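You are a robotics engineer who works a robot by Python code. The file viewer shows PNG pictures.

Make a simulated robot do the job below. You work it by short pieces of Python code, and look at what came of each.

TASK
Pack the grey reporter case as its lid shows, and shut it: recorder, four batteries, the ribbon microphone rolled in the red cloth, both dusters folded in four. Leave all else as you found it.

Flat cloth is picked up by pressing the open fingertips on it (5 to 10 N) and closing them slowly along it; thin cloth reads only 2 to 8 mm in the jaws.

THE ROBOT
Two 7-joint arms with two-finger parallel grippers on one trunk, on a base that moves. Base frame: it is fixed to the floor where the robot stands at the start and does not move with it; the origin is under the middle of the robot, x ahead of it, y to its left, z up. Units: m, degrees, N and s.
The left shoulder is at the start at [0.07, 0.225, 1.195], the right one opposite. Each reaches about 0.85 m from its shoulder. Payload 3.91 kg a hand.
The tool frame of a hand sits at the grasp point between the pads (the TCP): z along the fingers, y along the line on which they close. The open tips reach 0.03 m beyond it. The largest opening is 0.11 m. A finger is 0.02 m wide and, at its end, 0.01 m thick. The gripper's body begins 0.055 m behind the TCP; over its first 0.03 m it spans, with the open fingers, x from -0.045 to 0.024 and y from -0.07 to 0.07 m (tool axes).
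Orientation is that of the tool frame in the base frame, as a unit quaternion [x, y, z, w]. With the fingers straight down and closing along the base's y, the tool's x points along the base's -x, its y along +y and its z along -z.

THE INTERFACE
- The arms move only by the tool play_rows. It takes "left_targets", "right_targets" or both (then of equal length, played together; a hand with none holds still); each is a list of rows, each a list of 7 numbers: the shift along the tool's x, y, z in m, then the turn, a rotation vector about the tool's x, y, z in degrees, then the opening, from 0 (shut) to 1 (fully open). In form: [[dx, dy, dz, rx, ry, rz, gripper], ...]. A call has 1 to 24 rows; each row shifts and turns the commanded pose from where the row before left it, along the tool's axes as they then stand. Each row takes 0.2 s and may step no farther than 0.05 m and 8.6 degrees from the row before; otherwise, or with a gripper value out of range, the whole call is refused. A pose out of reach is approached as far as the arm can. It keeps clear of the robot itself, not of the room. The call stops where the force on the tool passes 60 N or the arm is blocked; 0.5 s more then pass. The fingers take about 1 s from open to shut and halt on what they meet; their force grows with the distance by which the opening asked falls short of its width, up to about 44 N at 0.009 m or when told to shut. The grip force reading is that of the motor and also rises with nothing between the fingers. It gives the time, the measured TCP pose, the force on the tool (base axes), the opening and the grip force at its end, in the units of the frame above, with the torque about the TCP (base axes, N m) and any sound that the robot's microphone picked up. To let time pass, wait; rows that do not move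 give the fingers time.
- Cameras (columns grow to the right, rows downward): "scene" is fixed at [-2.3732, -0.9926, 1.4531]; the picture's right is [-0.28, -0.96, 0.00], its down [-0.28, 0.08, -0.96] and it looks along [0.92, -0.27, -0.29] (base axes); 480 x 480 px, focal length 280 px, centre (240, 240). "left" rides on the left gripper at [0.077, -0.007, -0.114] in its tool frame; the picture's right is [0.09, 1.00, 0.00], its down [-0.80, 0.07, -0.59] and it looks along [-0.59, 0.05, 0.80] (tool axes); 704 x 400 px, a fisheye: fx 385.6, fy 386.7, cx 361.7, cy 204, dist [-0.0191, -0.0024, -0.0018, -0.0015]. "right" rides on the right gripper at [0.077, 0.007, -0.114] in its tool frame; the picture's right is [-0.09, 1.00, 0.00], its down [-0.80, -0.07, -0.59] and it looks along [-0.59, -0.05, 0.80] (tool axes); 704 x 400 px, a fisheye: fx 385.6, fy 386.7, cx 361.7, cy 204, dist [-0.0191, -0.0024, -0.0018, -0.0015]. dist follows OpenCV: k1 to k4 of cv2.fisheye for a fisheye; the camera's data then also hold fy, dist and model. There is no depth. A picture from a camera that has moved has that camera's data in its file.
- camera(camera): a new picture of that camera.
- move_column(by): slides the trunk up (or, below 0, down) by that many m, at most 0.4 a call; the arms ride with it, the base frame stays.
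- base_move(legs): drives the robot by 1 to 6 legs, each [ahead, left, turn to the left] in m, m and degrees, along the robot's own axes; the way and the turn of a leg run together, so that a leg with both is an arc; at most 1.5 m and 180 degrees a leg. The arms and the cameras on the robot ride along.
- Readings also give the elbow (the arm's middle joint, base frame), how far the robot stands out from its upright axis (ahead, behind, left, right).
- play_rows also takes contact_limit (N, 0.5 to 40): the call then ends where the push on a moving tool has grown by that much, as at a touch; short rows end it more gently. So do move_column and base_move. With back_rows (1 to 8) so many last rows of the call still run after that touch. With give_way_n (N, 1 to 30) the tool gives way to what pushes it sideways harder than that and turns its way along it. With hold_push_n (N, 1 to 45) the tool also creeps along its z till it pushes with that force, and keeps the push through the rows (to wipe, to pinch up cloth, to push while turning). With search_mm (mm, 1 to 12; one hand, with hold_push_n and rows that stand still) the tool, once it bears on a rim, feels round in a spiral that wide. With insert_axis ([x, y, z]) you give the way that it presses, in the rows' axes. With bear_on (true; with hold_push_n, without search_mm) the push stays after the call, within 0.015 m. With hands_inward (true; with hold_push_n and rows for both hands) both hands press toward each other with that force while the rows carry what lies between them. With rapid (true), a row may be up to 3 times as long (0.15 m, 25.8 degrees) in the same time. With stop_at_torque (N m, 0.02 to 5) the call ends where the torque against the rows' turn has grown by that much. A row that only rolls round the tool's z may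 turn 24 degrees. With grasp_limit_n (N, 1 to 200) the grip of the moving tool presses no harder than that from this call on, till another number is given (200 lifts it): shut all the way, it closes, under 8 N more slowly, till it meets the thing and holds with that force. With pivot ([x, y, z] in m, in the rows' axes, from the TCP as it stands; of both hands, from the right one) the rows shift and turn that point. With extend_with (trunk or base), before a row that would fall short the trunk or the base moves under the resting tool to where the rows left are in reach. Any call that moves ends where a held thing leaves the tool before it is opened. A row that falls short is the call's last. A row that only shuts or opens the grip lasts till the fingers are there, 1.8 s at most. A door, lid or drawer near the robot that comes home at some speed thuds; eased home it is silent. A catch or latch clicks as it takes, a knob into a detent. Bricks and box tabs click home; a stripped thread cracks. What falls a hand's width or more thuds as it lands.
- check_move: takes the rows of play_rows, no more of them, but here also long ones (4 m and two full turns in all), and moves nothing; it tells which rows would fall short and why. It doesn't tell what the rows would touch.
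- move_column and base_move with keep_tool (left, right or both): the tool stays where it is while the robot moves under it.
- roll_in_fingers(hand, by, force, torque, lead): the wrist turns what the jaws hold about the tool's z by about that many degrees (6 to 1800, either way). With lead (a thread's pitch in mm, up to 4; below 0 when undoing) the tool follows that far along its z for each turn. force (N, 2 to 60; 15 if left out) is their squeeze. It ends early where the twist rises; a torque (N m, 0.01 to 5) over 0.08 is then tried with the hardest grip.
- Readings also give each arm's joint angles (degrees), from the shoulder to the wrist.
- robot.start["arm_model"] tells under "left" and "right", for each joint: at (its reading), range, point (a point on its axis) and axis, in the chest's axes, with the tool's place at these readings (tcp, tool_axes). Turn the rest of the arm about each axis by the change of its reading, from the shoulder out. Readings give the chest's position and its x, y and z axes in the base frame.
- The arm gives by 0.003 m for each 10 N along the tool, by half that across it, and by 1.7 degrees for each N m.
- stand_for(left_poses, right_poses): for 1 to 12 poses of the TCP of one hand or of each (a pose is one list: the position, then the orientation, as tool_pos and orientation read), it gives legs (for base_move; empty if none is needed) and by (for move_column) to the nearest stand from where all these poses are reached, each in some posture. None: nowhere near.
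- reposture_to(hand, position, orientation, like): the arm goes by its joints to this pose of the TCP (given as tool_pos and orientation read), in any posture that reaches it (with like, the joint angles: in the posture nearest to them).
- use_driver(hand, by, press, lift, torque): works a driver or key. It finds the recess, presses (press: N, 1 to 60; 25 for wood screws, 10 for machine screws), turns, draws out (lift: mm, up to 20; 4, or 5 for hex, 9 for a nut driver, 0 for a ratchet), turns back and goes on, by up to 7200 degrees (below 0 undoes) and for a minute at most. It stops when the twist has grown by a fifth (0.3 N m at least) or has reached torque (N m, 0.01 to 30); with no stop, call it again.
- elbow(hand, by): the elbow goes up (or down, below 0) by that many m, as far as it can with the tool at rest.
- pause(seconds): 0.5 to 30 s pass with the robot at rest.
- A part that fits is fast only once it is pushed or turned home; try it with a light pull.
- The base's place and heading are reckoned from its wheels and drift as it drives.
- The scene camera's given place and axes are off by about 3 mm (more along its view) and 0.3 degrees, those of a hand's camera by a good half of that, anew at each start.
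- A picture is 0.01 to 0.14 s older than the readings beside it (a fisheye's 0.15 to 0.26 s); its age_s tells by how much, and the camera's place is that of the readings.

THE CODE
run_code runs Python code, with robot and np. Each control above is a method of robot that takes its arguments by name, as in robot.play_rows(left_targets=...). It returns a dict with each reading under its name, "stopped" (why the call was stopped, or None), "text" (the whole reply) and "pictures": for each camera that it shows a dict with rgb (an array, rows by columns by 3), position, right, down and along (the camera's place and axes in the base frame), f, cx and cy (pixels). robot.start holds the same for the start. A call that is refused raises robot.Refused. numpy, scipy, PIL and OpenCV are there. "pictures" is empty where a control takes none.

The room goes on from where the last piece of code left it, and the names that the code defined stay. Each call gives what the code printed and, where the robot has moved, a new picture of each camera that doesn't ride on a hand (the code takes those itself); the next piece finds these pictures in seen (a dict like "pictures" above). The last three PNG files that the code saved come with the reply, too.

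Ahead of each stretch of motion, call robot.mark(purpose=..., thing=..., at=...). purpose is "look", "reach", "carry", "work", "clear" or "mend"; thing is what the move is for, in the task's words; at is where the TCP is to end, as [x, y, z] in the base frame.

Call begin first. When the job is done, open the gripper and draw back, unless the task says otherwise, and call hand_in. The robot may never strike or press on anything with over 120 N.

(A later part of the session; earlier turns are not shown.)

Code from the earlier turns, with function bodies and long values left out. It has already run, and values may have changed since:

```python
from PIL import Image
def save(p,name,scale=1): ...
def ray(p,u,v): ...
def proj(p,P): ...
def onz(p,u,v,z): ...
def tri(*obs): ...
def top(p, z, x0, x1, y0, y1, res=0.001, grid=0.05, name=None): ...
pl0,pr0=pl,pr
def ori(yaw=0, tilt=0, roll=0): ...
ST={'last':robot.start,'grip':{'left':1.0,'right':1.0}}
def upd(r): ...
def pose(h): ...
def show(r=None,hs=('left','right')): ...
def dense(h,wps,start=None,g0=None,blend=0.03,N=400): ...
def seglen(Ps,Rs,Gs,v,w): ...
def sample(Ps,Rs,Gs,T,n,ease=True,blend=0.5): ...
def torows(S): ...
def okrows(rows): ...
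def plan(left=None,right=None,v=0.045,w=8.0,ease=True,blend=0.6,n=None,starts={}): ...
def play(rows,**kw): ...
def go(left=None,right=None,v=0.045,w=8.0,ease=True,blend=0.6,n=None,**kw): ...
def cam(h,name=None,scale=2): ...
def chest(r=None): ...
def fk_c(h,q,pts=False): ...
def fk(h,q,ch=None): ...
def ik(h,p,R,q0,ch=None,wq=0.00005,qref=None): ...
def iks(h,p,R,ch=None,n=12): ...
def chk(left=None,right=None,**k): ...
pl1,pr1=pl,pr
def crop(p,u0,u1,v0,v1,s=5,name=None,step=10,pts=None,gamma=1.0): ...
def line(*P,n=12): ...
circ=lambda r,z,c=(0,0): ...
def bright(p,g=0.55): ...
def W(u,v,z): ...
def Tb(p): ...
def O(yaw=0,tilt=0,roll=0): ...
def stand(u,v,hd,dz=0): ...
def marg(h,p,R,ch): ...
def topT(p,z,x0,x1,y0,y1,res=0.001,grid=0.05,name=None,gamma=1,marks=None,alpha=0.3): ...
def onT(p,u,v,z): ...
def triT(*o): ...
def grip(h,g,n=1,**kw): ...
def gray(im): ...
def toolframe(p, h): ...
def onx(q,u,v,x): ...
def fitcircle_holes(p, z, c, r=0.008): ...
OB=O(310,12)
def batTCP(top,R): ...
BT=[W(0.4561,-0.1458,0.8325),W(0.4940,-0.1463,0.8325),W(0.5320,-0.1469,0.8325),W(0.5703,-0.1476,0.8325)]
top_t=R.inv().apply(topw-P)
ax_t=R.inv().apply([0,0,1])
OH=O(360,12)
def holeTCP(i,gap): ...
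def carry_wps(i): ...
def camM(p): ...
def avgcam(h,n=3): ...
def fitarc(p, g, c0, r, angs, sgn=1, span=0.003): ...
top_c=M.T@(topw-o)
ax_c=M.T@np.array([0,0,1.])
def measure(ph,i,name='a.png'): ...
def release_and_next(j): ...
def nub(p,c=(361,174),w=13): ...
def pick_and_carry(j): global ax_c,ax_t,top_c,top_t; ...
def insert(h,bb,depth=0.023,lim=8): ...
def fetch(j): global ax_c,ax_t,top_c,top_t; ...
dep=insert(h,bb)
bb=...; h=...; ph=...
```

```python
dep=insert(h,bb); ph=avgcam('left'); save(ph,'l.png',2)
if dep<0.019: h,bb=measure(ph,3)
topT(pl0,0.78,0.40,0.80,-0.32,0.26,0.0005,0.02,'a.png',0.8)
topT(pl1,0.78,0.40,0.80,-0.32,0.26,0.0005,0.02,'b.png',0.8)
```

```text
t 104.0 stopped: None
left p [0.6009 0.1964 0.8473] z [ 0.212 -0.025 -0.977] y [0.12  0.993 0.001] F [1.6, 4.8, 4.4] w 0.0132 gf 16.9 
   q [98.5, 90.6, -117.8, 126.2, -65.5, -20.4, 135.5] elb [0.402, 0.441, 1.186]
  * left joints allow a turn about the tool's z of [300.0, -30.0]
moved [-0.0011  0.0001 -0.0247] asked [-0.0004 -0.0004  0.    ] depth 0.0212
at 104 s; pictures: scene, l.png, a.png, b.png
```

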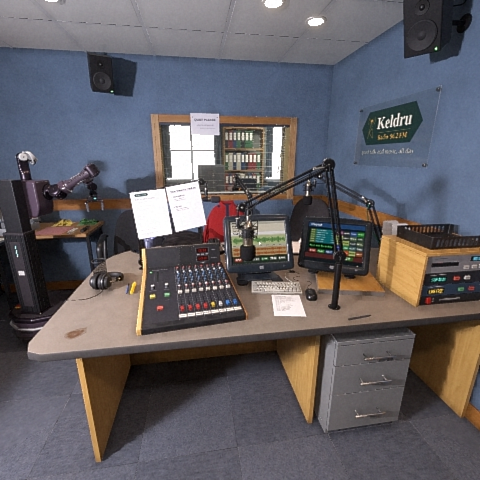

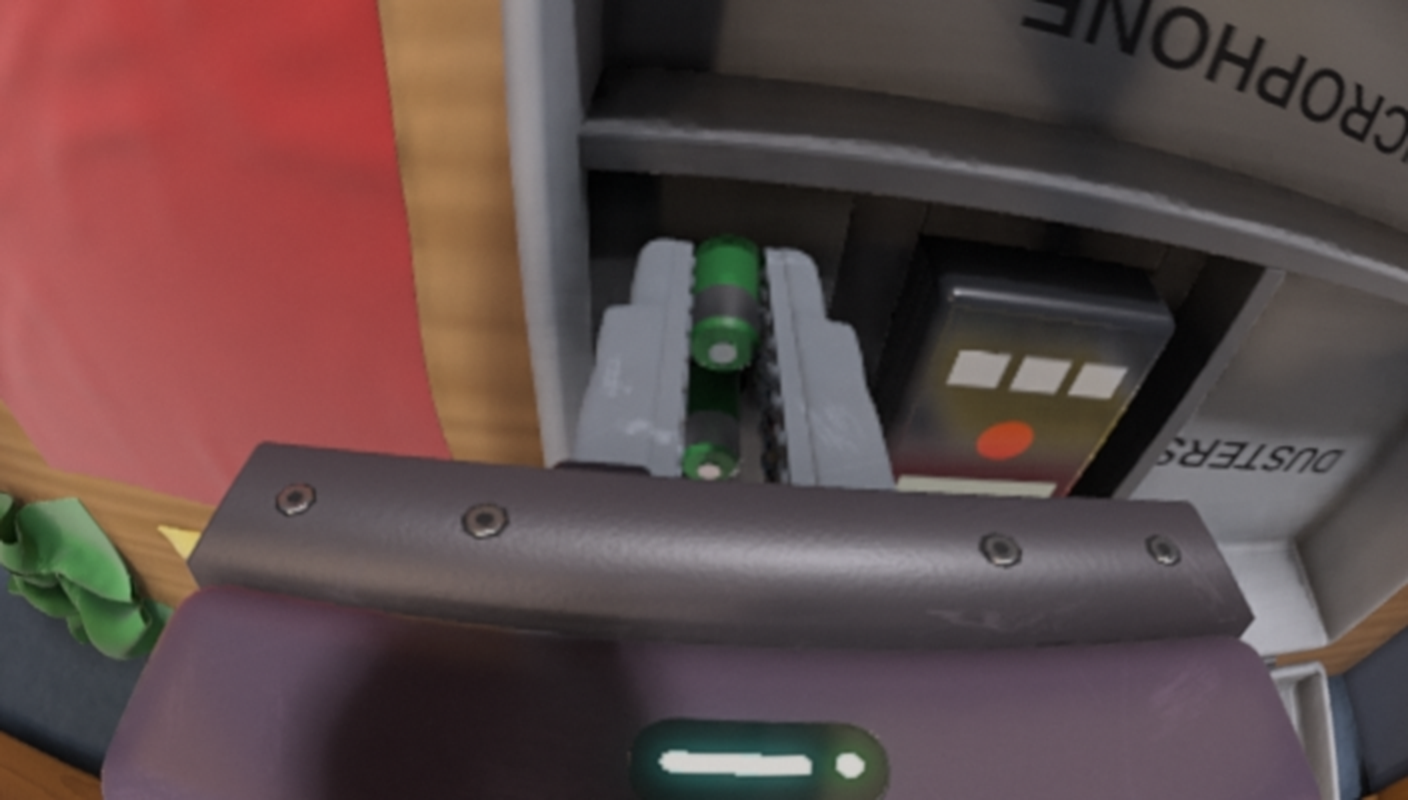

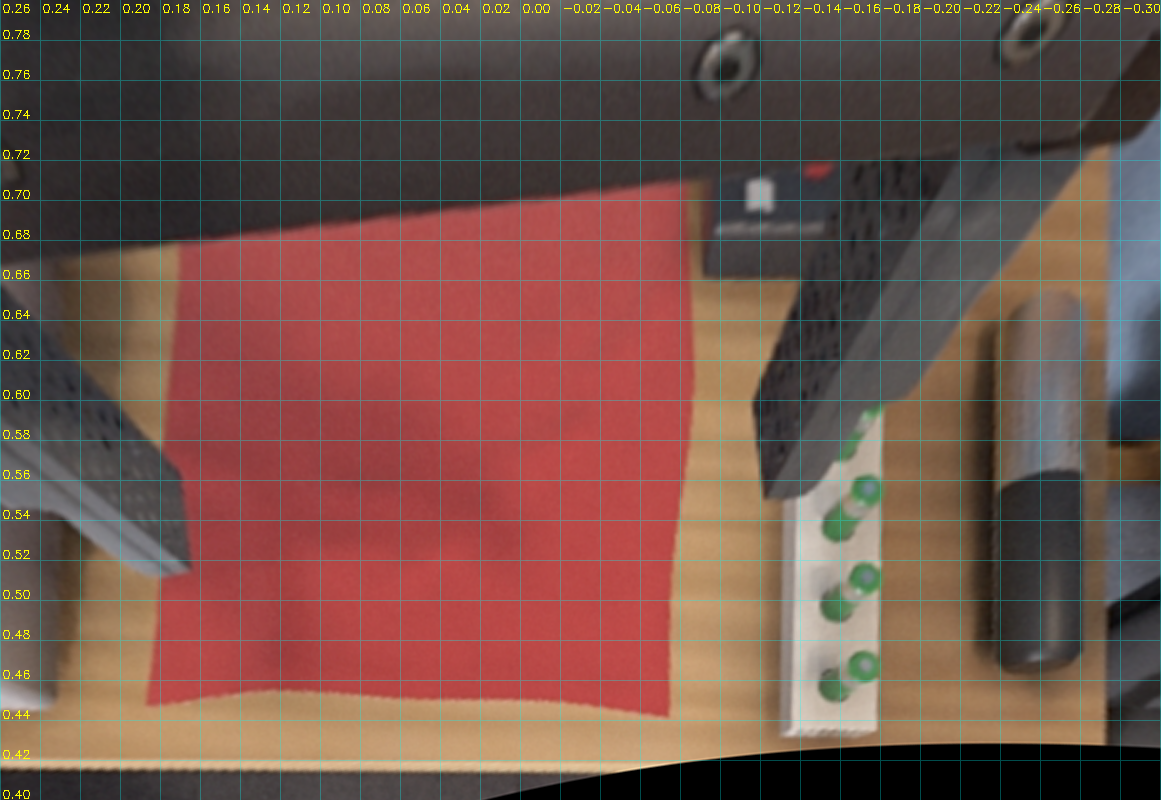

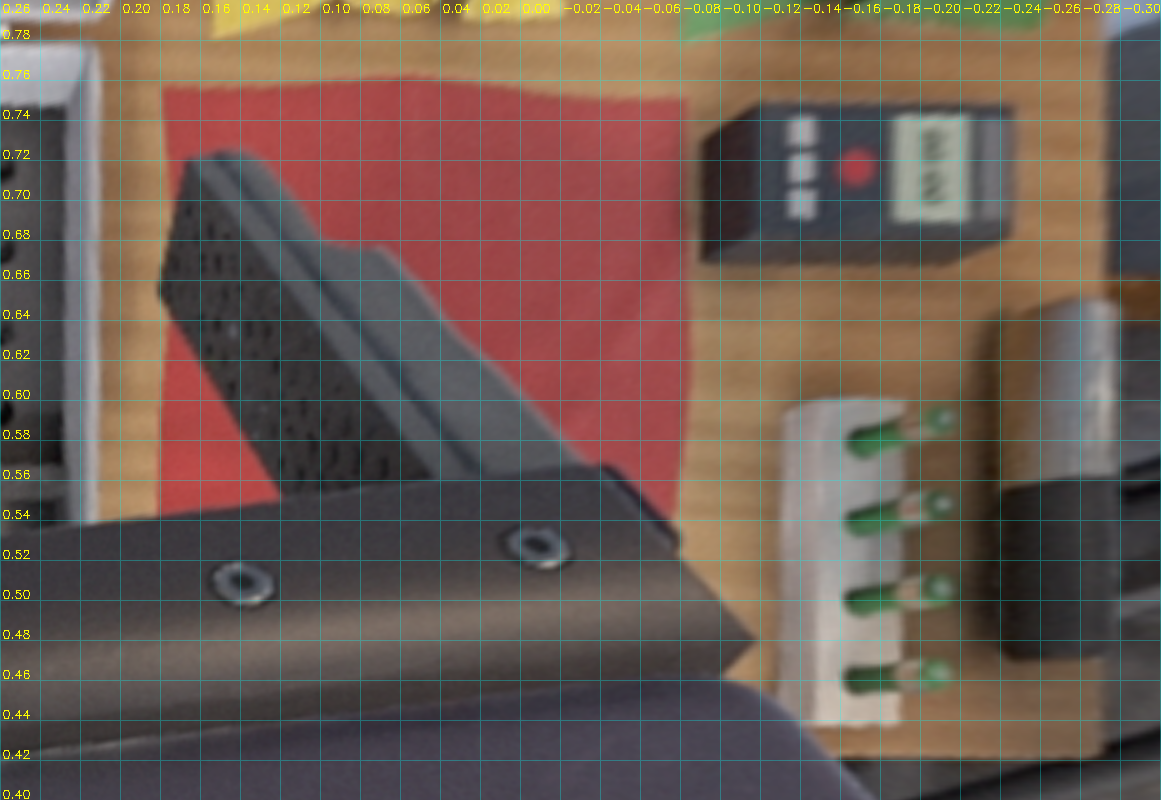

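```python
P,R=pose('left')
robot.mark(purpose='clear',thing='fourth battery',at=list(P+[0,0,0.05]))
grip('left',0.19)
lw=[(P+[0,0,0.045],OH,0.19),(P+W(-0.01,-0.005,0.09),O(345,8),0.25),(W(0.53,0.25,0.99),O(270,0),0.36)]
Pr,Rr=pose('right')
rw=[(Pr+W(0.015,0.03,-0.01),O(24),0.95),(Pr+W(0.03,0.06,-0.03),O(16),0.85),(W(0.553,-0.25,0.89),O(0),0.62)]
r=chk(lw,rw); assert 'short' not in r['text']
robot.mark(purpose='reach',thing='ribbon microphone',at=list(W(0.553,-0.25,0.816)))
go(lw,rw); show()
pm=cam('right','r.png'); pl=cam('left','l.png')
topT(pm,0.799,0.44,0.68,-0.32,-0.10,0.0003,0.01,'a.png',0.7)
```

```text
CHECK: right hand would fall short: row 3 (row 3: joint 1, 2 at its end (1 is at the shoulder); short by 0.02 m and 3.0 degrees; another posture of the arm reaches the last pose; with extend_with the robot looks for a place from which the rows are in reach)
Traceback (most recent call last):
  File "code42", line 8, in <module>
    r=chk(lw,rw); assert 'short' not in r['text']
                         ^^^^^^^^^^^^^^^^^^^^^^^^
AssertionError
at 106 s; pictures: scene
```

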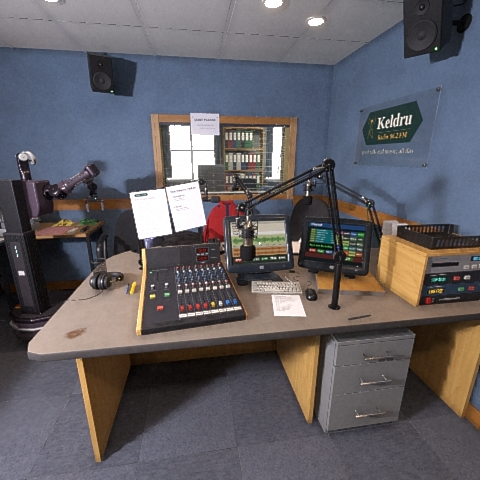

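```python
q0=np.array(ST['last']['right_joint angles']); print(q0)
for yaw in (0,180):
    p=W(0.553,-0.25,0.90); 
    q,e,m=ik('right',p,O(yaw),np.array([95,45,-112,95,-70,10,140-yaw])); print(yaw,q.round(),e,m)
    for s in np.linspace(0,1,9):
        t,Rm,Pj=fk('right',q0+s*(q-q0)); print('  ',Tb(t).round(3),Tb(Rm[:,2]).round(2),'elb',Tb(Pj[3]).round(2))
for p,R in [(W(0.553,-0.25,0.816),O(0)),(W(0.57,0.05,0.816),O(90)),(W(0.57,0.05,0.9),O(90)),(W(0.46,-0.03,0.81),O(90)),(W(0.61,-0.03,0.81),O(90))]:
    q,e,m=ik('right',p,R,np.array([95,45,-112,95,-70,10,100])); print(Tb(p),q.round(),round(e,4),round(m))
```

```text
[-30.  127.3  32.3 120.  -70.1  25.  100.4]
0 [ 108.   33. -118.  104.  -68.   10.  146.] 4.081616579267435e-05 15.681924228889827
   [ 0.467 -0.385  1.013] [ 0.   -0.01 -1.  ] elb [ 0.2  -0.49  1.35]
   [ 0.445 -0.448  1.01 ] [ 0.1   0.07 -0.99] elb [ 0.14 -0.51  1.32]
   [ 0.433 -0.463  0.982] [ 0.18  0.21 -0.96] elb [ 0.1  -0.52  1.26]
   [ 0.446 -0.432  0.944] [ 0.23  0.36 -0.9 ] elb [ 0.1  -0.53  1.2 ]
   [ 0.475 -0.369  0.917] [ 0.21  0.5  -0.84] elb [ 0.13 -0.53  1.15]
   [ 0.504 -0.293  0.905] [ 0.13  0.56 -0.82] elb [ 0.19 -0.53  1.13]
   [ 0.52  -0.232  0.899] [ 0.02  0.51 -0.86] elb [ 0.27 -0.51  1.14]
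   [ 0.532 -0.213  0.893] [-0.04  0.32 -0.95] elb [ 0.33 -0.48  1.19]
   [ 0.553 -0.25   0.9  ] [ 0.  0. -1.] elb [ 0.36 -0.44  1.26]
180 [ 110.   32. -121.  104.  -66.   11.  -33.] 2.311673474534814e-05 18.047794934455865
   [ 0.467 -0.385  1.013] [ 0.   -0.01 -1.  ] elb [ 0.2  -0.49  1.35]
   [ 0.445 -0.448  1.01 ] [ 0.1   0.08 -0.99] elb [ 0.13 -0.51  1.32]
   [ 0.434 -0.461  0.981] [ 0.18  0.22 -0.96] elb [ 0.1  -0.52  1.26]
   [ 0.448 -0.427  0.943] [ 0.23  0.38 -0.9 ] elb [ 0.1  -0.53  1.2 ]
   [ 0.479 -0.36   0.918] [ 0.21  0.52 -0.83] elb [ 0.14 -0.53  1.15]
   [ 0.507 -0.283  0.907] [ 0.12  0.58 -0.8 ] elb [ 0.2  -0.53  1.13]
   [ 0.521 -0.222  0.901] [ 0.02  0.52 -0.85] elb [ 0.27 -0.51  1.15]
   [ 0.531 -0.206  0.893] [-0.04  0.32 -0.94] elb [ 0.33 -0.48  1.2 ]
   [ 0.553 -0.25   0.9  ] [ 0.  0. -1.] elb [ 0.36 -0.44  1.27]
[ 0.553 -0.25   0.816] [  91.   33. -113.   97.  -67.   -2.  140.] 0.0 17
[0.57  0.05  0.816] [  89.  -19. -112.   66.  -69.    8.   73.] 0.0001 4
[0.57 0.05 0.9 ] [ 106.  -18. -113.   75.  -66.   21.   81.] 0.0001 5
[ 0.46 -0.03  0.81] [  93.   -1. -116.  104.  -64.   -3.   90.] 0.0 20
[ 0.61 -0.03  0.81] [  90.   -9. -115.   67.  -67.    9.   64.] 0.0001 14
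at 106 s; pictures: none, as the robot has not moved
```

```python
robot.mark(purpose='clear',thing='fourth battery',at=list(W(0.53,0.25,0.99)))
go(lw)
robot.mark(purpose='reach',thing='ribbon microphone',at=list(W(0.553,-0.25,0.816)))
r=upd(robot.reposture_to(hand='right',position=[float(x) for x in W(0.553,-0.25,0.90)],orientation=[float(x) for x in O(0).as_quat()],like=[108,33,-118,104,-68,10,146])); show()
pm=cam('right','r.png'); pl=cam('left','l.png')
topT(pm,0.799,0.44,0.68,-0.32,-0.10,0.0003,0.01,'a.png',0.7)
```

```text
t 117.7 stopped: None
left p [0.5556 0.1849 0.988 ] z [-0.    -0.003 -1.   ] y [ 0.993 -0.12   0.   ] F [0.0, -0.6, -0.9] w 0.0382 gf 0.1 
   q [3.7, 119.0, -2.6, 136.8, -68.8, 20.3, 62.9] elb [0.384, 0.408, 1.339]
right p [ 0.5191 -0.3146  0.8998] z [-0.002  0.004 -1.   ] y [0.12  0.993 0.004] F [-0.9, -0.4, -0.6] w 0.1099 gf 0.1 
   q [105.4, 34.1, -114.9, 104.6, -71.0, 8.3, 145.3] elb [0.303, -0.488, 1.253]
at 118 s; pictures: scene, r.png, l.png, a.png
```

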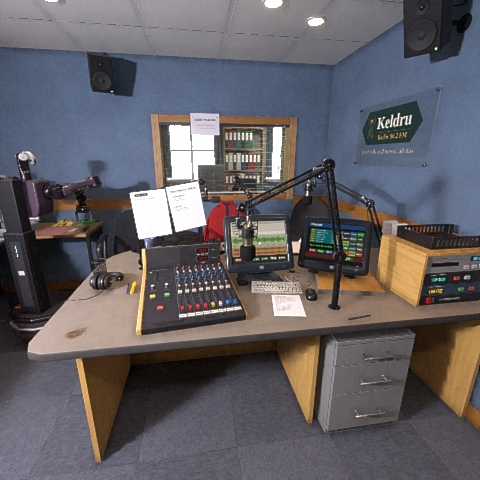

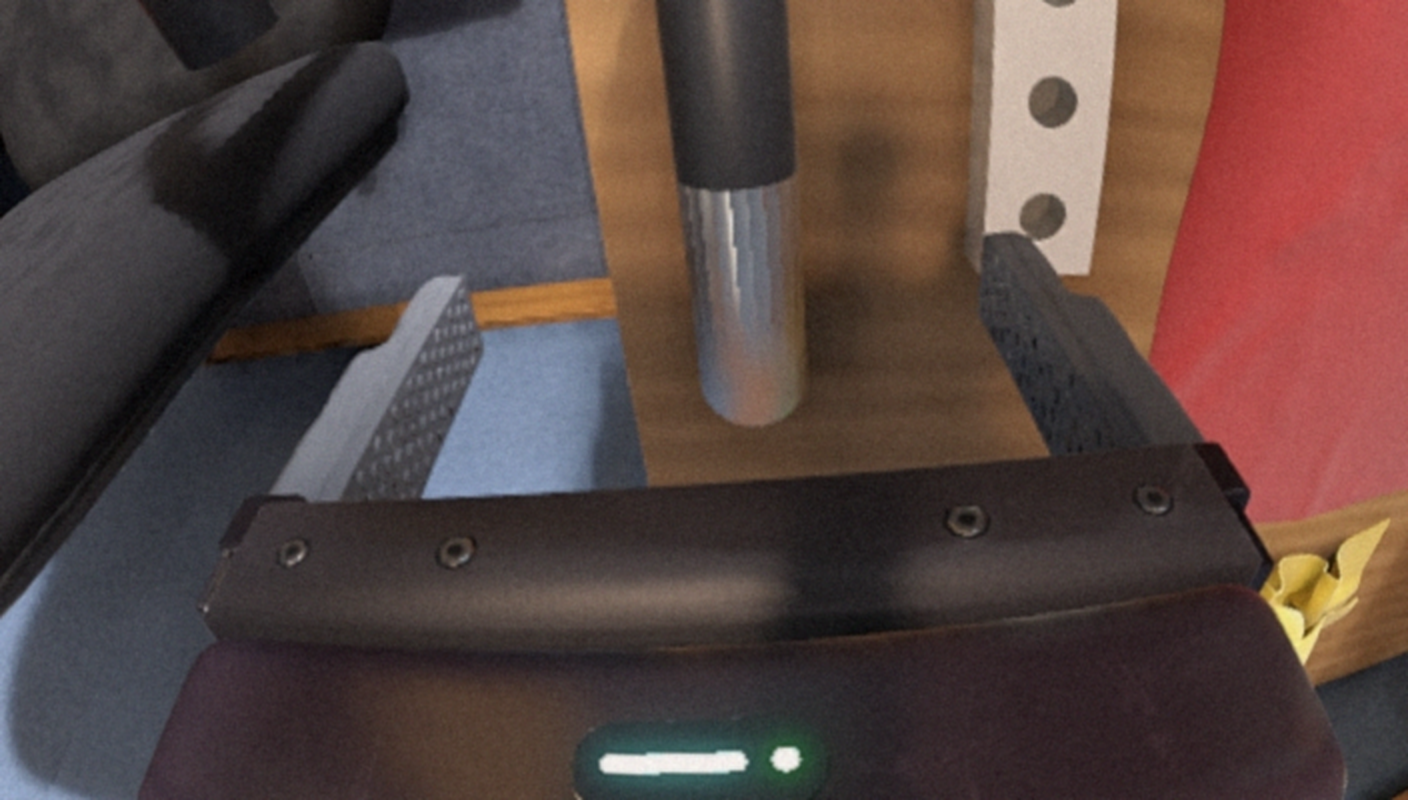

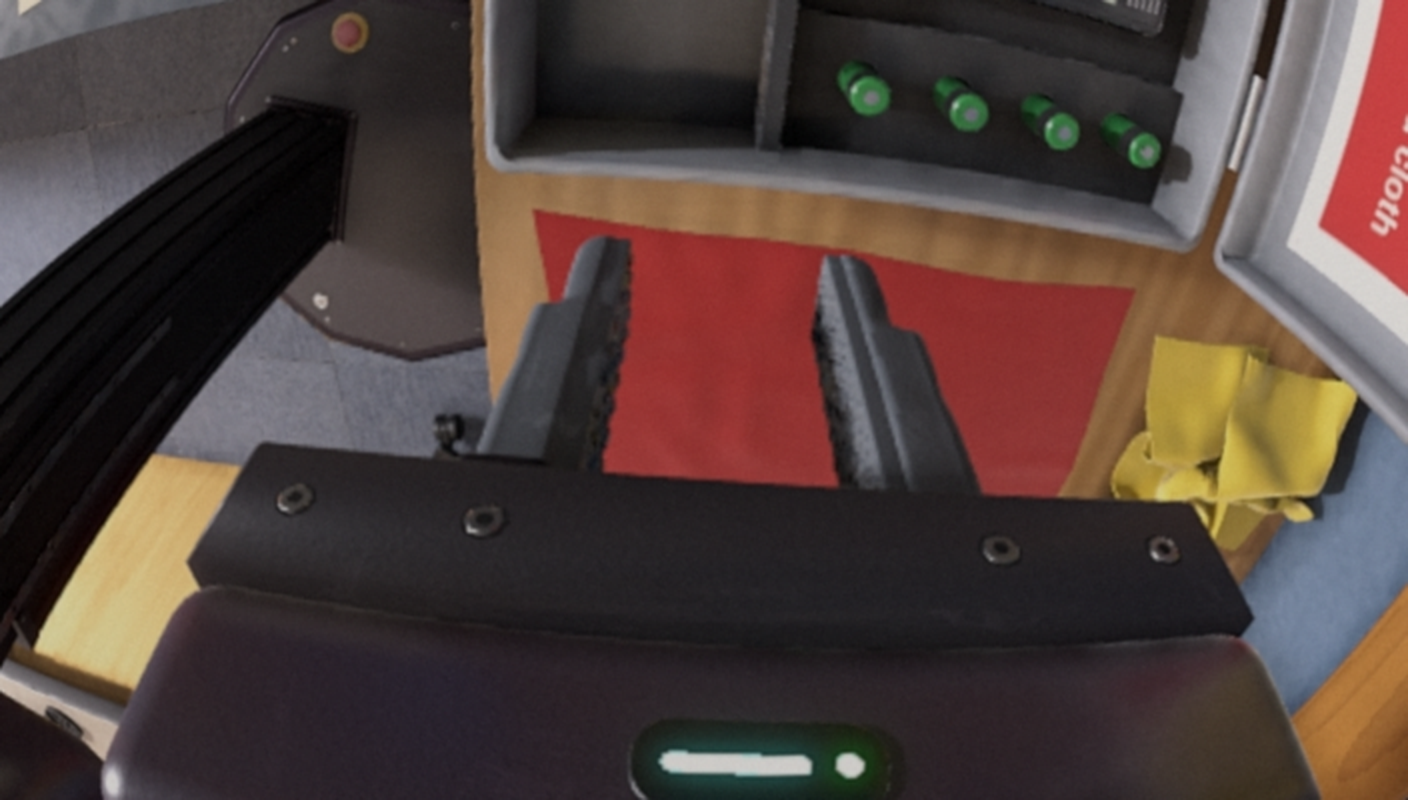

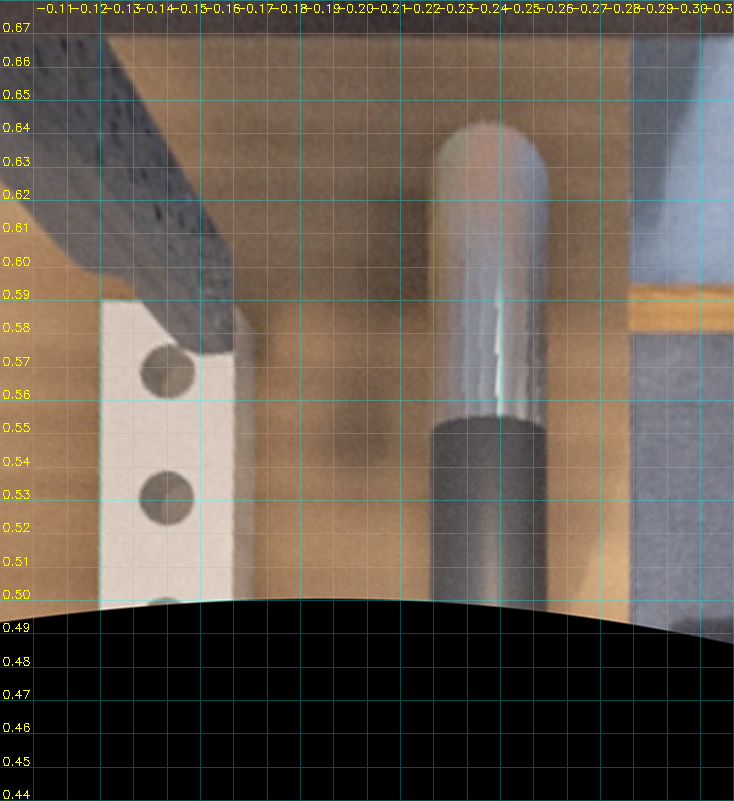

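```python
plc=pl
go(right=[(W(0.549,-0.2455,0.86),O(0),0.62),(W(0.549,-0.2455,0.8155),O(0),0.55)],v=0.025)
pm2=cam('right')
grip('right',0,grasp_limit_n=25); show(hs=['right'])
pm3=cam('right','r.png')
topT(pm3,0.7975,0.44,0.68,-0.32,-0.10,0.0003,0.01,'a.png',0.7)
topT(plc,0.78,0.40,0.80,-0.1,0.34,0.0005,0.02,'b.png',0.7)
```

```text
t 121.0 stopped: None
right p [ 0.5155 -0.3095  0.8159] z [ 0.  0. -1.] y [0.12  0.993 0.   ] F [-0.5, -0.6, 2.6] w 0.036 gf 25.8 
   q [95.9, 31.0, -119.3, 99.7, -63.2, 0.6, 143.7] elb [0.322, -0.48, 1.21]
  * left_mean force [-0.04, -0.58, -0.92]
  * right_mean force [-1.39, -1.15, 1.12]
  * right joints allow a turn about the tool's z of [30.0, -330.0]
at 121 s; pictures: scene, r.png, a.png, b.png
```

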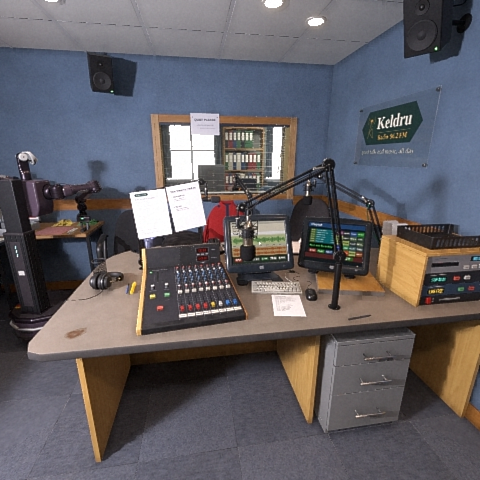

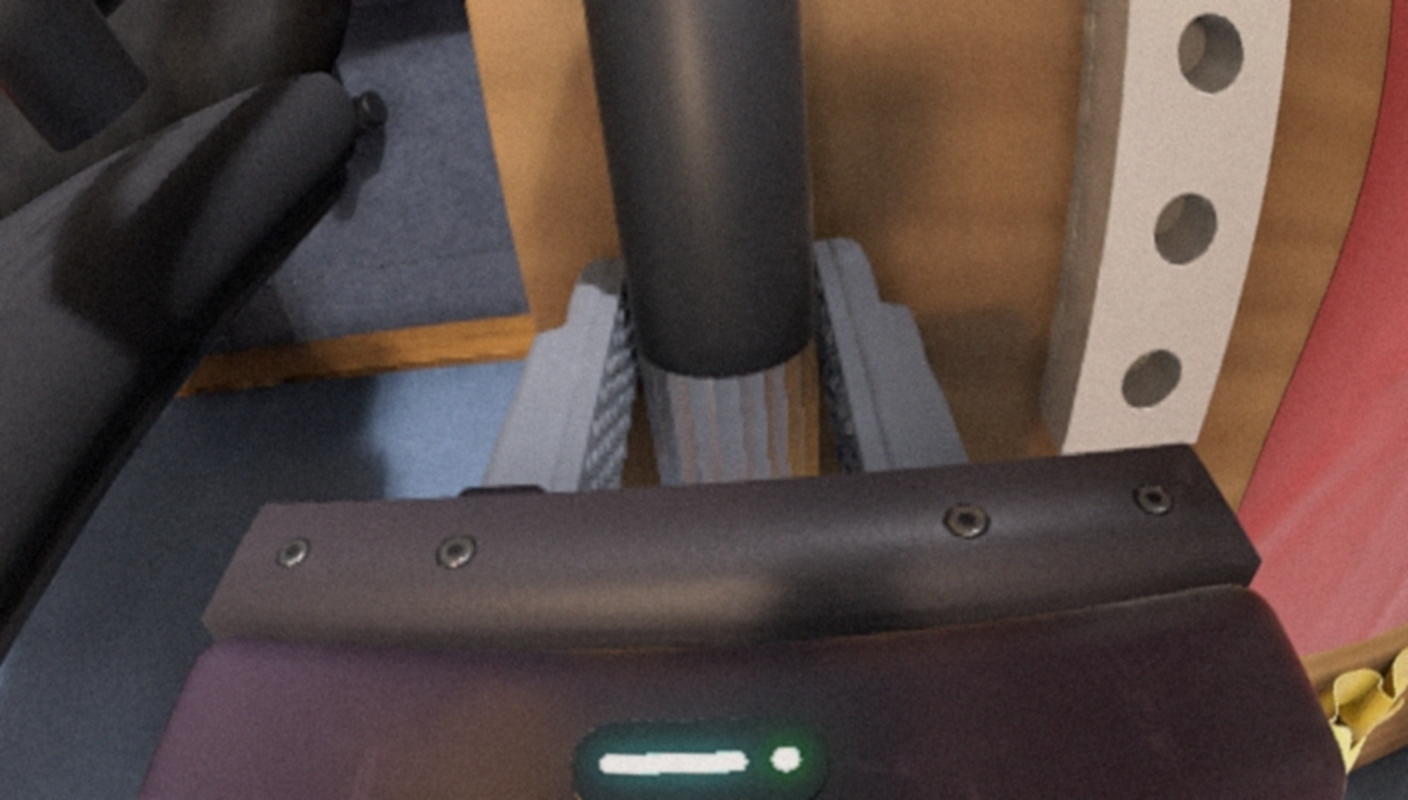

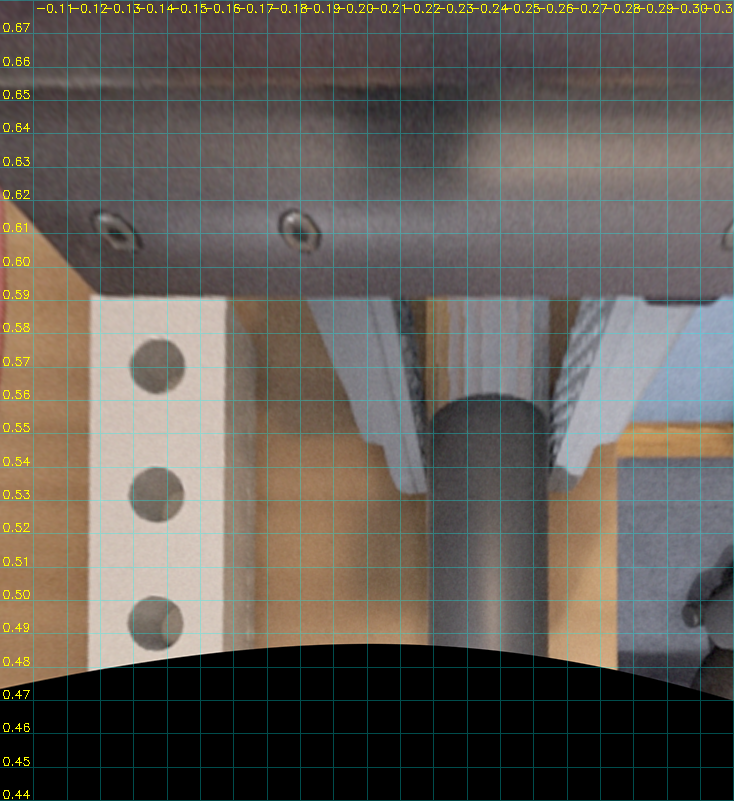

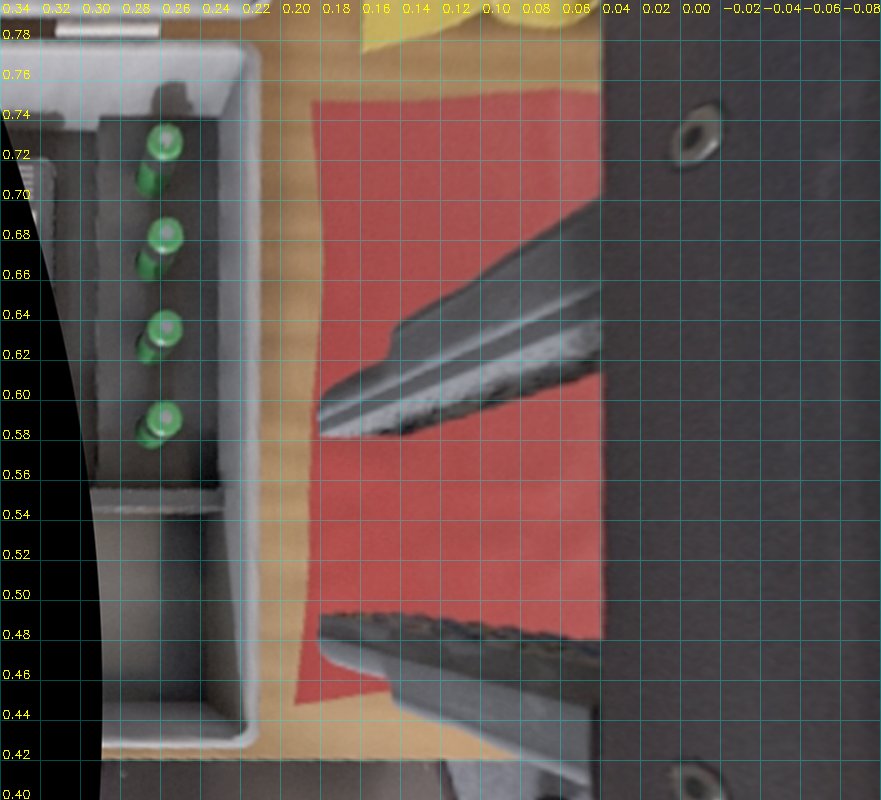

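```python
P,R=pose('right')
rw=[(P+[0,0,0.04],O(0)),(W(0.555,-0.12,0.875),O(45)),(W(0.562,0.04,0.86),O(88)),(W(0.562,0.054,0.826),O(90))]
r=chk(right=rw); assert 'short' not in r['text']
robot.mark(purpose='carry',thing='ribbon microphone',at=list(W(0.562,0.054,0.817)))
go(right=rw,v=0.04); show(hs=['right'])
go(right=[(W(0.562,0.054,0.812),O(90))],v=0.003,ease=False,contact_limit=5); show(hs=['right']); print(Tb(pose('right')[0]))
pr=cam('right','r.png'); pl=cam('left','l.png')
```

```text
CHECK: every row is in reach
t 125.0 stopped: None
right p [ 0.5647 -0.0143  0.8235] z [ 0.001 -0.007 -1.   ] y [-0.993  0.12  -0.002] F [-0.7, 0.2, -1.5] w 0.036 gf 25.3 
   q [94.9, -20.3, -116.7, 71.2, -64.5, 12.9, 79.5] elb [0.422, -0.24, 1.204]
  * right joints allow a turn about the tool's z of [100.0, -10.0]
STOPPED stopped in row 4 (right hand): the force on the tool changed by as much as was asked; the commanded pose now lies on the row's line, as far along as the tool got
t 126.5 stopped: stopped in row 4 (right hand): the force on the tool changed by as much as was asked; the commanded pose now lies on the row's line, as far along as the tool got
right p [ 0.5641 -0.0136  0.8163] z [ 0.001 -0.004 -1.   ] y [-0.993  0.119 -0.002] F [-0.5, 0.9, 1.5] w 0.036 gf 25.6 
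   q [92.9, -20.2, -116.2, 70.0, -65.2, 11.2, 78.3] elb [0.422, -0.24, 1.195]
  * right joints allow a turn about the tool's z of [100.0, -10.0]
  * stopped in row 4 (right hand) the force on the tool changed by as much as was asked; the commanded pose now lies on the row's line, as far along as the tool got
[0.56164828 0.05426769 0.8163    ]
at 126 s; pictures: scene, r.png, l.png
```

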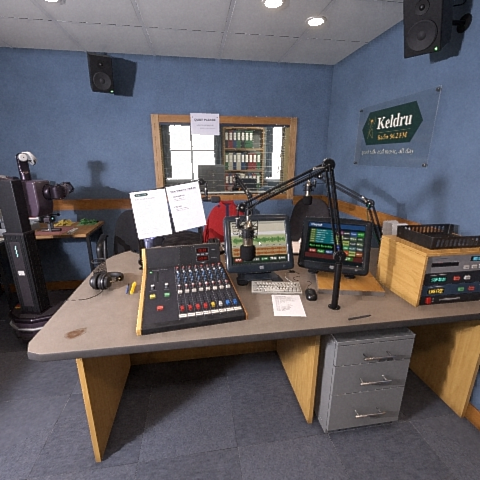

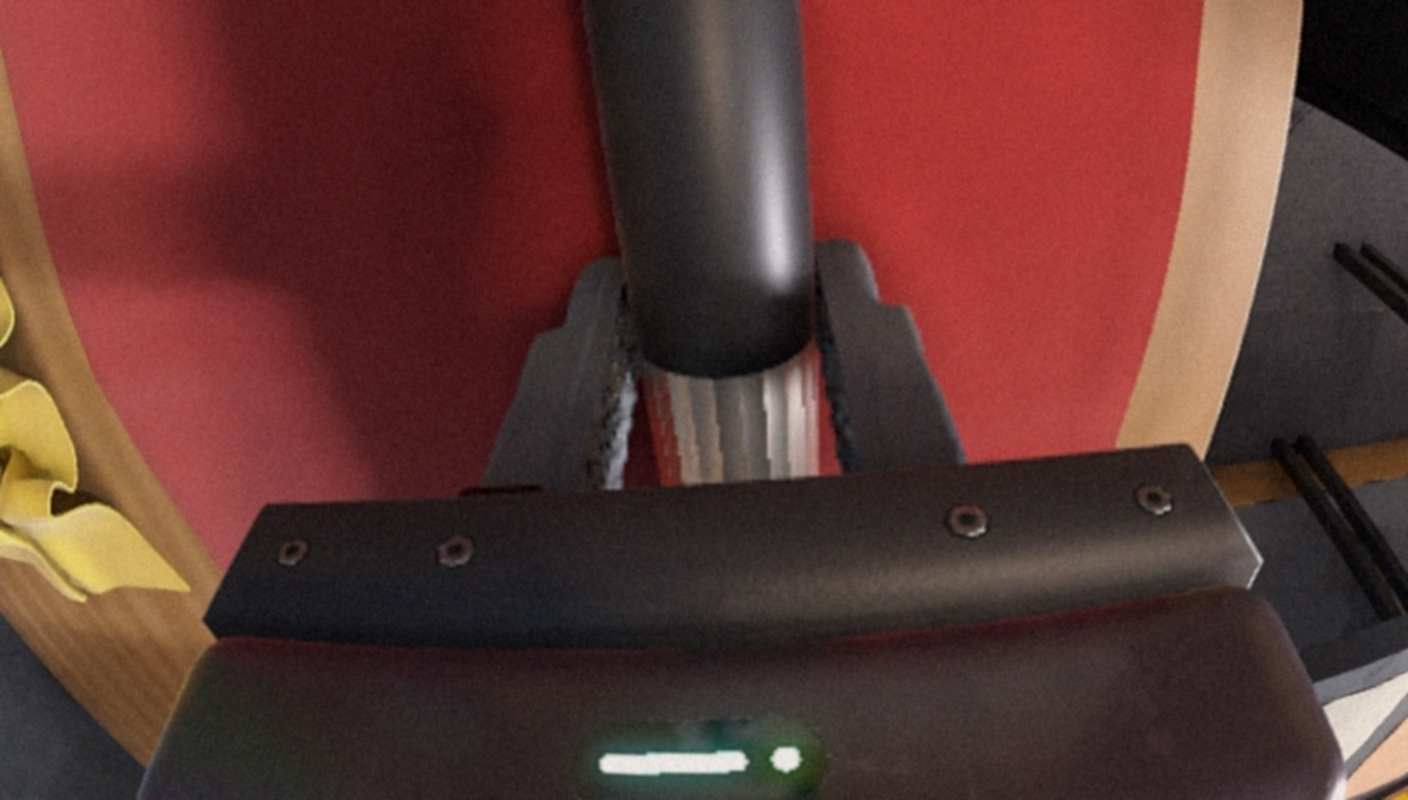

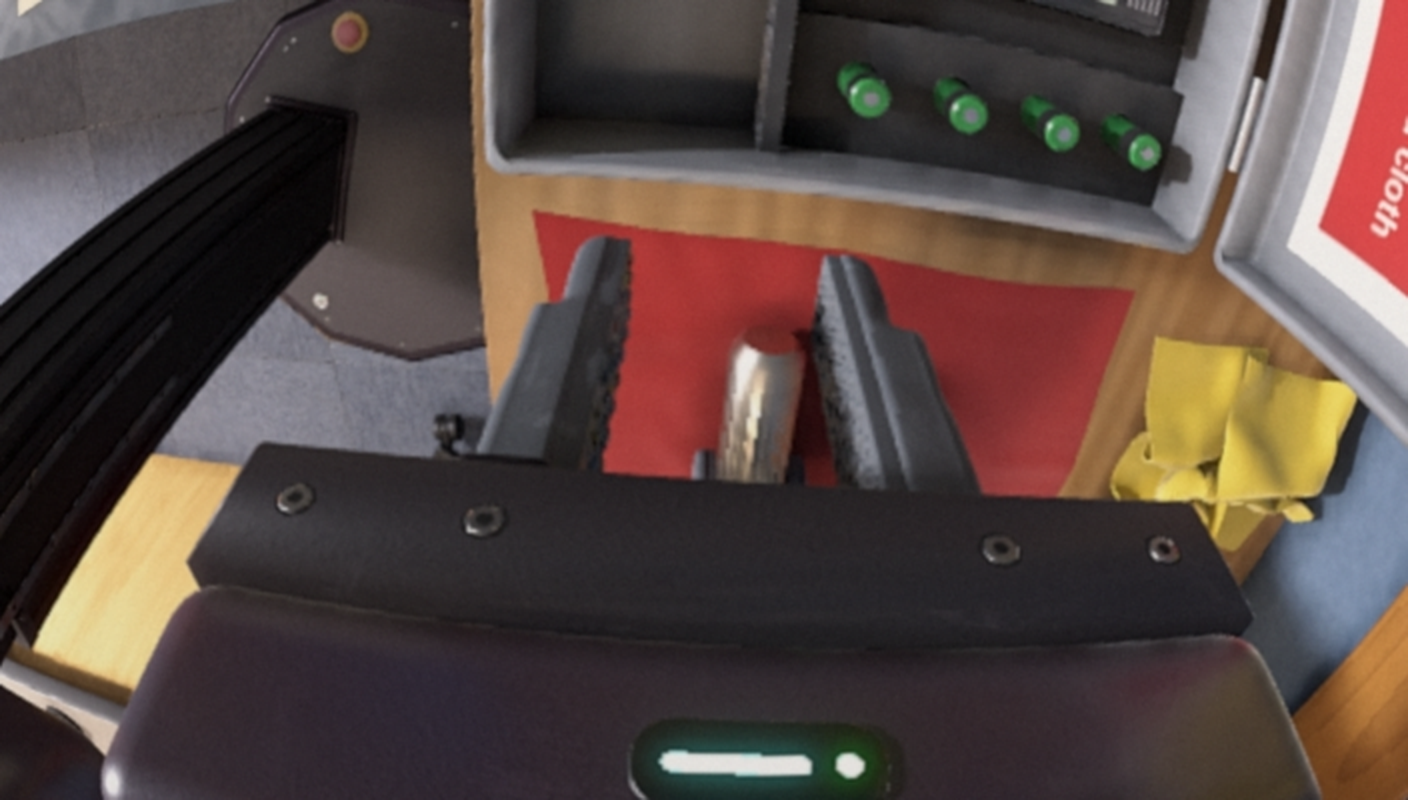

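```python
rw=[(W(0.568,0.054,0.822),O(90)),(W(0.590,0.054,0.822),O(90)),(W(0.594,0.054,0.8168),O(90))]
r=chk(right=rw); assert 'short' not in r['text']
robot.mark(purpose='carry',thing='ribbon microphone',at=list(W(0.594,0.054,0.817)))
go(right=rw,v=0.012); show(hs=['right']); print(Tb(pose('right')[0]))
robot.mark(purpose='clear',thing='ribbon microphone',at=list(W(0.594,0.054,0.87)))
grip('right',0.48)
gp=0.036/0.11
uL=0.4555+0.008+0.018; uR=0.450+0.008+0.018
lw=[(W(0.52,0.235,0.97),O(270),0.36),(W(0.50,0.19,0.92),O(270),gp),(W(uL,0.135,0.845),O(270),gp)]
rw=[(W(0.594,0.052,0.865),O(90),0.48),(W(0.53,0.0,0.875),O(90),0.4),(W(uR,-0.027,0.845),O(90),gp)]
r=chk(lw,rw)
```

```text
CHECK: every row is in reach
t 128.2 stopped: None
right p [ 0.5962 -0.0183  0.8169] z [ 0.  0. -1.] y [-0.993  0.12   0.   ] F [-0.7, 0.3, -1.7] w 0.036 gf 26.4 
   q [87.0, -21.1, -110.6, 58.1, -71.6, 7.5, 67.2] elb [0.421, -0.234, 1.169]
  * right joints allow a turn about the tool's z of [110.0, 0.0]
[0.59408043 0.05345812 0.8169    ]
CHECK: every row is in reach
at 129 s; pictures: scene
```

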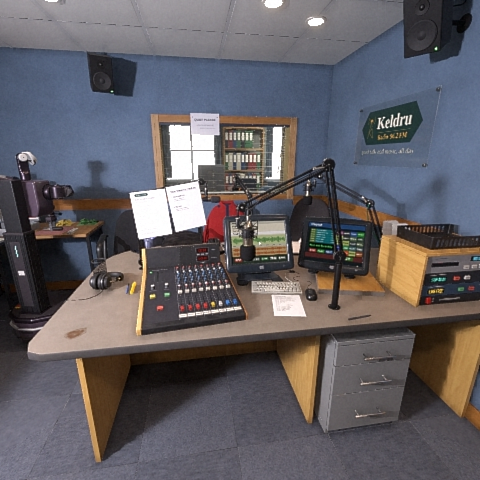

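```python
robot.mark(purpose='reach',thing='red cloth, near edge',at=list(W(uL,0.135,0.81)))
go(lw,rw,v=0.035); show()
pl=cam('left','l.png'); pr=cam('right','r.png')
Image.fromarray(np.hstack([topT(p,0.781,0.40,0.68,-0.12,0.22,0.0005,0.02,gamma=0.7) for p in (pl,pr)])).save('a.png')
```

```text
t 131.0 stopped: None
left p [0.4938 0.076  0.8451] z [ 0.004  0.001 -1.   ] y [ 0.993 -0.12   0.004] F [1.2, -0.4, 0.3] w 0.035 gf 0.1 
   q [-54.0, 138.5, 26.9, 138.0, -46.0, -6.7, 92.7] elb [0.533, 0.275, 1.311]
right p [ 0.4688 -0.0835  0.8449] z [-0.006  0.    -1.   ] y [-0.993  0.12   0.006] F [-0.5, -0.5, 0.4] w 0.037 gf 0.1 
   q [96.2, 0.0, -110.6, 104.2, -68.6, 1.3, 89.5] elb [0.408, -0.344, 1.215]
  * left joints allow a turn about the tool's z of [260.0, -80.0]
  * right joints allow a turn about the tool's z of [80.0, -200.0]
at 131 s; pictures: scene, l.png, r.png, a.png
```

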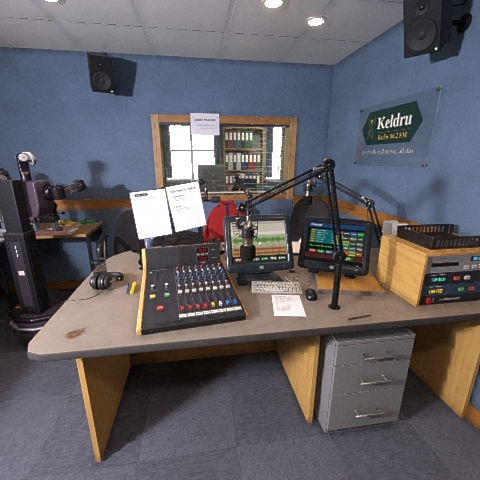

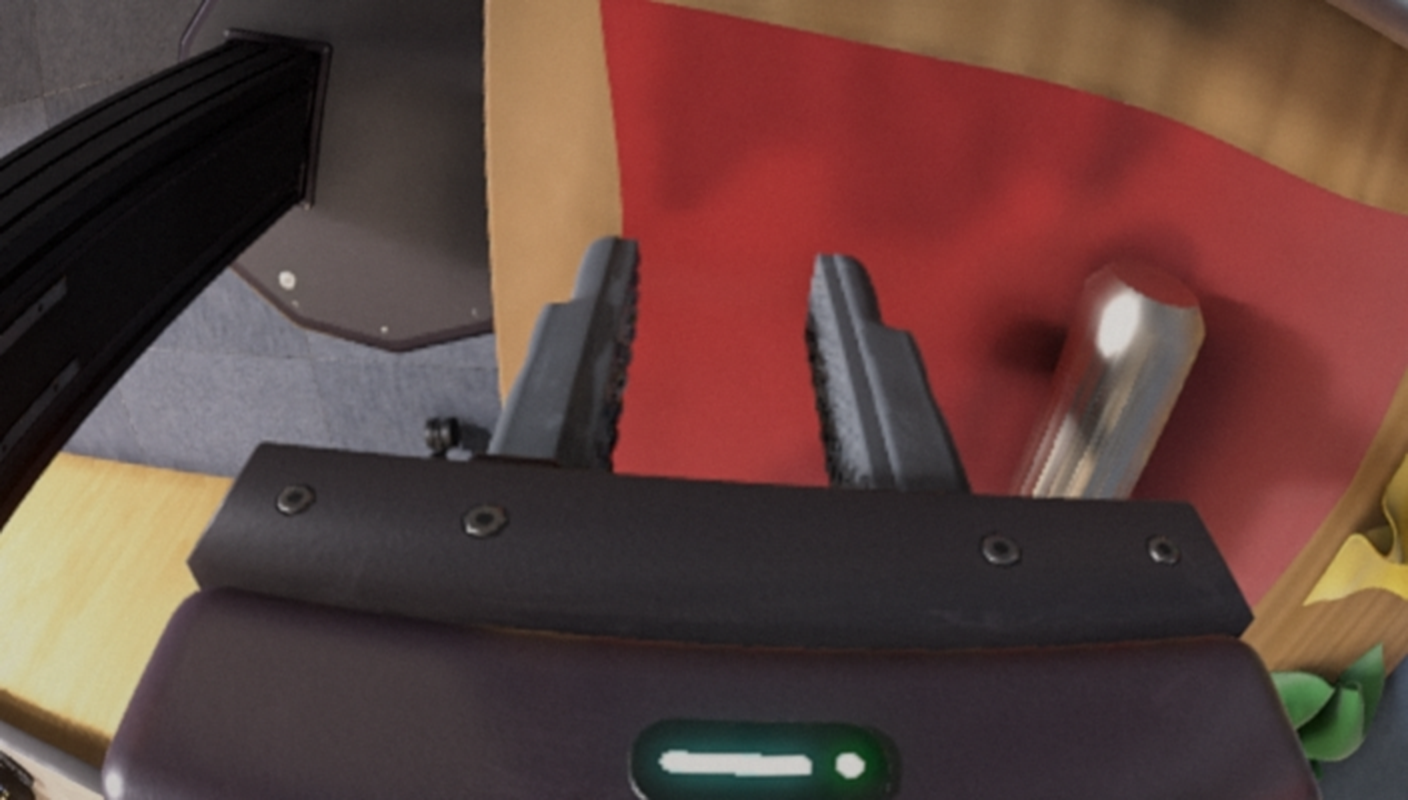

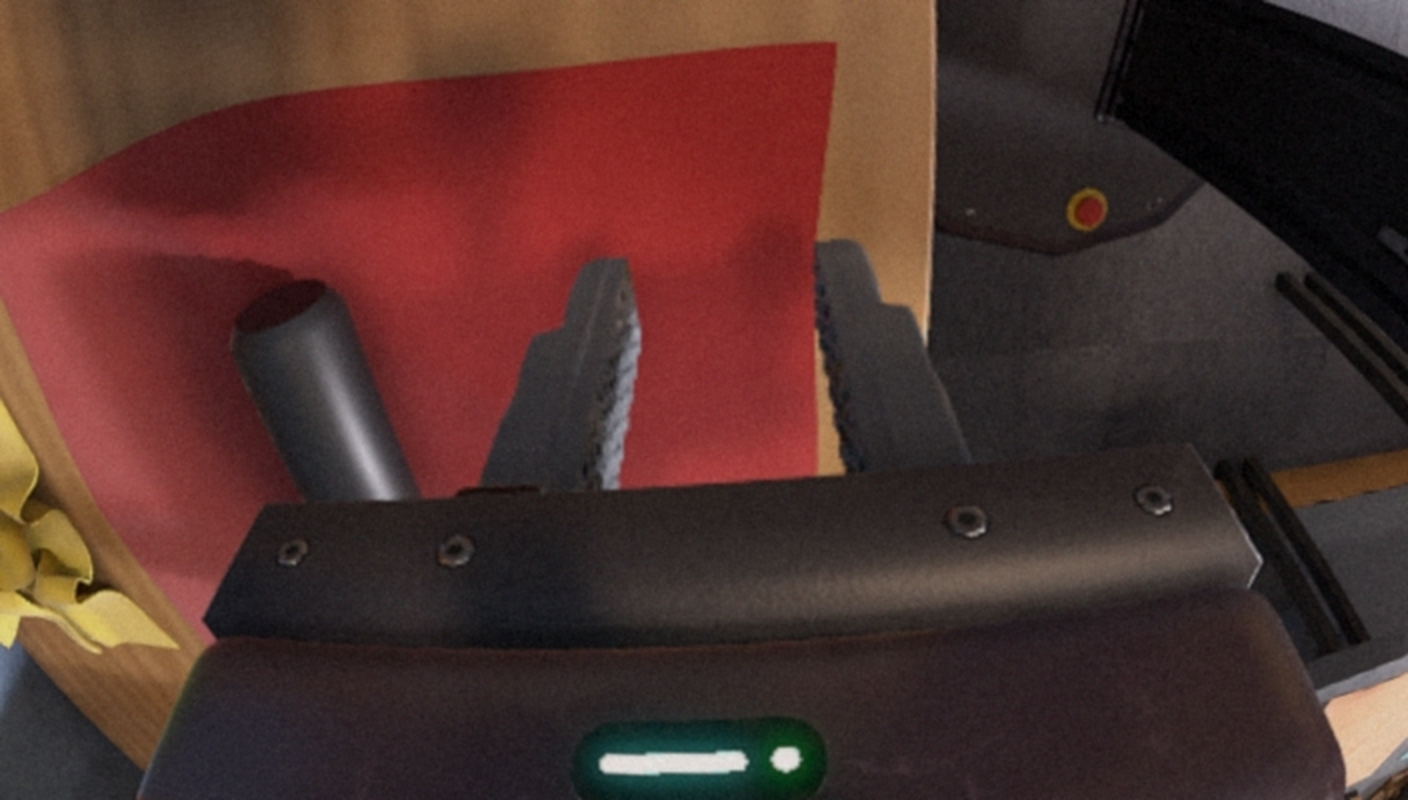

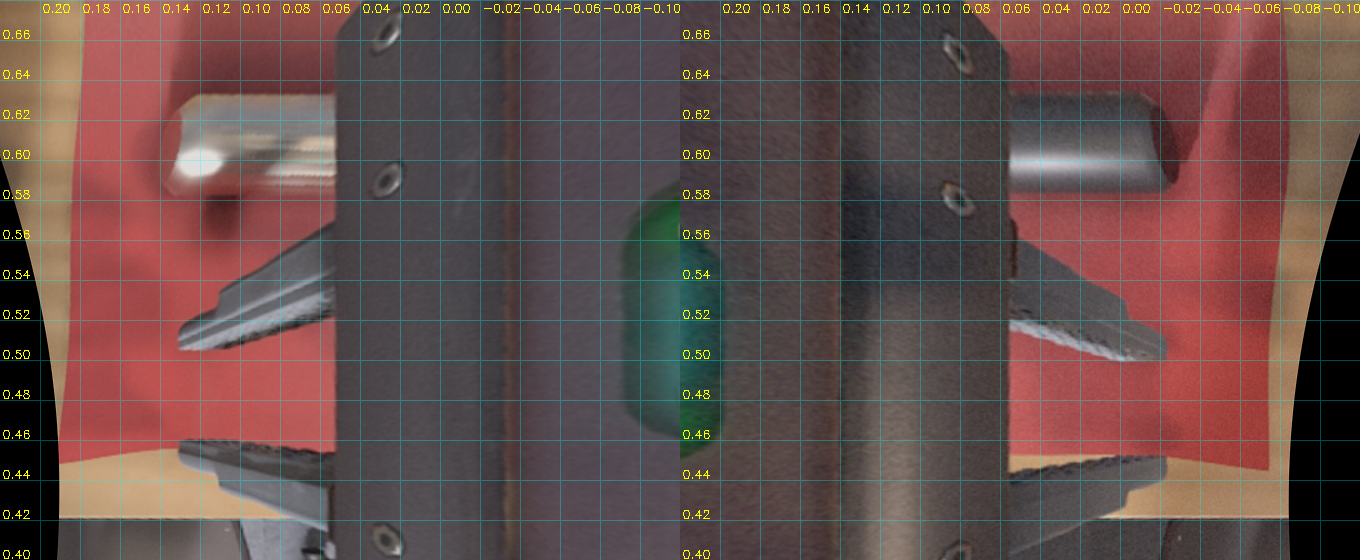

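```python
def flap(u0,v,R,du=0):
    pts=[(u0,0.781),(u0+0.008,0.805),(0.530,0.836),(0.575,0.856),(0.612,0.846),(0.632,0.822),(0.635+du,0.806)]
    return [(W(u,v,z+0.03),R) for u,z in pts]
fl=flap(0.4985,0.135,O(270)); fr=flap(0.493,-0.027,O(90),0.003)
chk([(W(uL,0.135,0.81),O(270))]+fl+[(W(0.67,0.135,0.85),O(270))],[(W(uR,-0.027,0.81),O(90))]+fr+[(W(0.67,-0.027,0.85),O(90))])
for p,R in [(W(uL,0.135,0.83),O(270)),(W(0.635,0.135,0.83),O(270))]:
    for q,e,m in iks('left',p,R): print('   ',np.round(q),round(e,4),round(m),Tb(fk('left',q)[2][3]).round(2))
```

```text
CHECK: every row is in reach
    [  93.   60. -117.  134.  -71.  -15.   85.] 0.0001 10 [0.48 0.41 1.19]
    [ -23.   17.  -14.  136.   28. -112.  -83.] 0.0001 3 [0.19 0.31 0.92]
    [  97.   51. -117.  104.  -68.   -1.   65.] 0.0 16 [0.51 0.37 1.2 ]
    [   5.    6.   -3.  109.   15. -115.  -88.] 0.0001 0 [0.31 0.22 0.89]
at 131 s; pictures: scene
```

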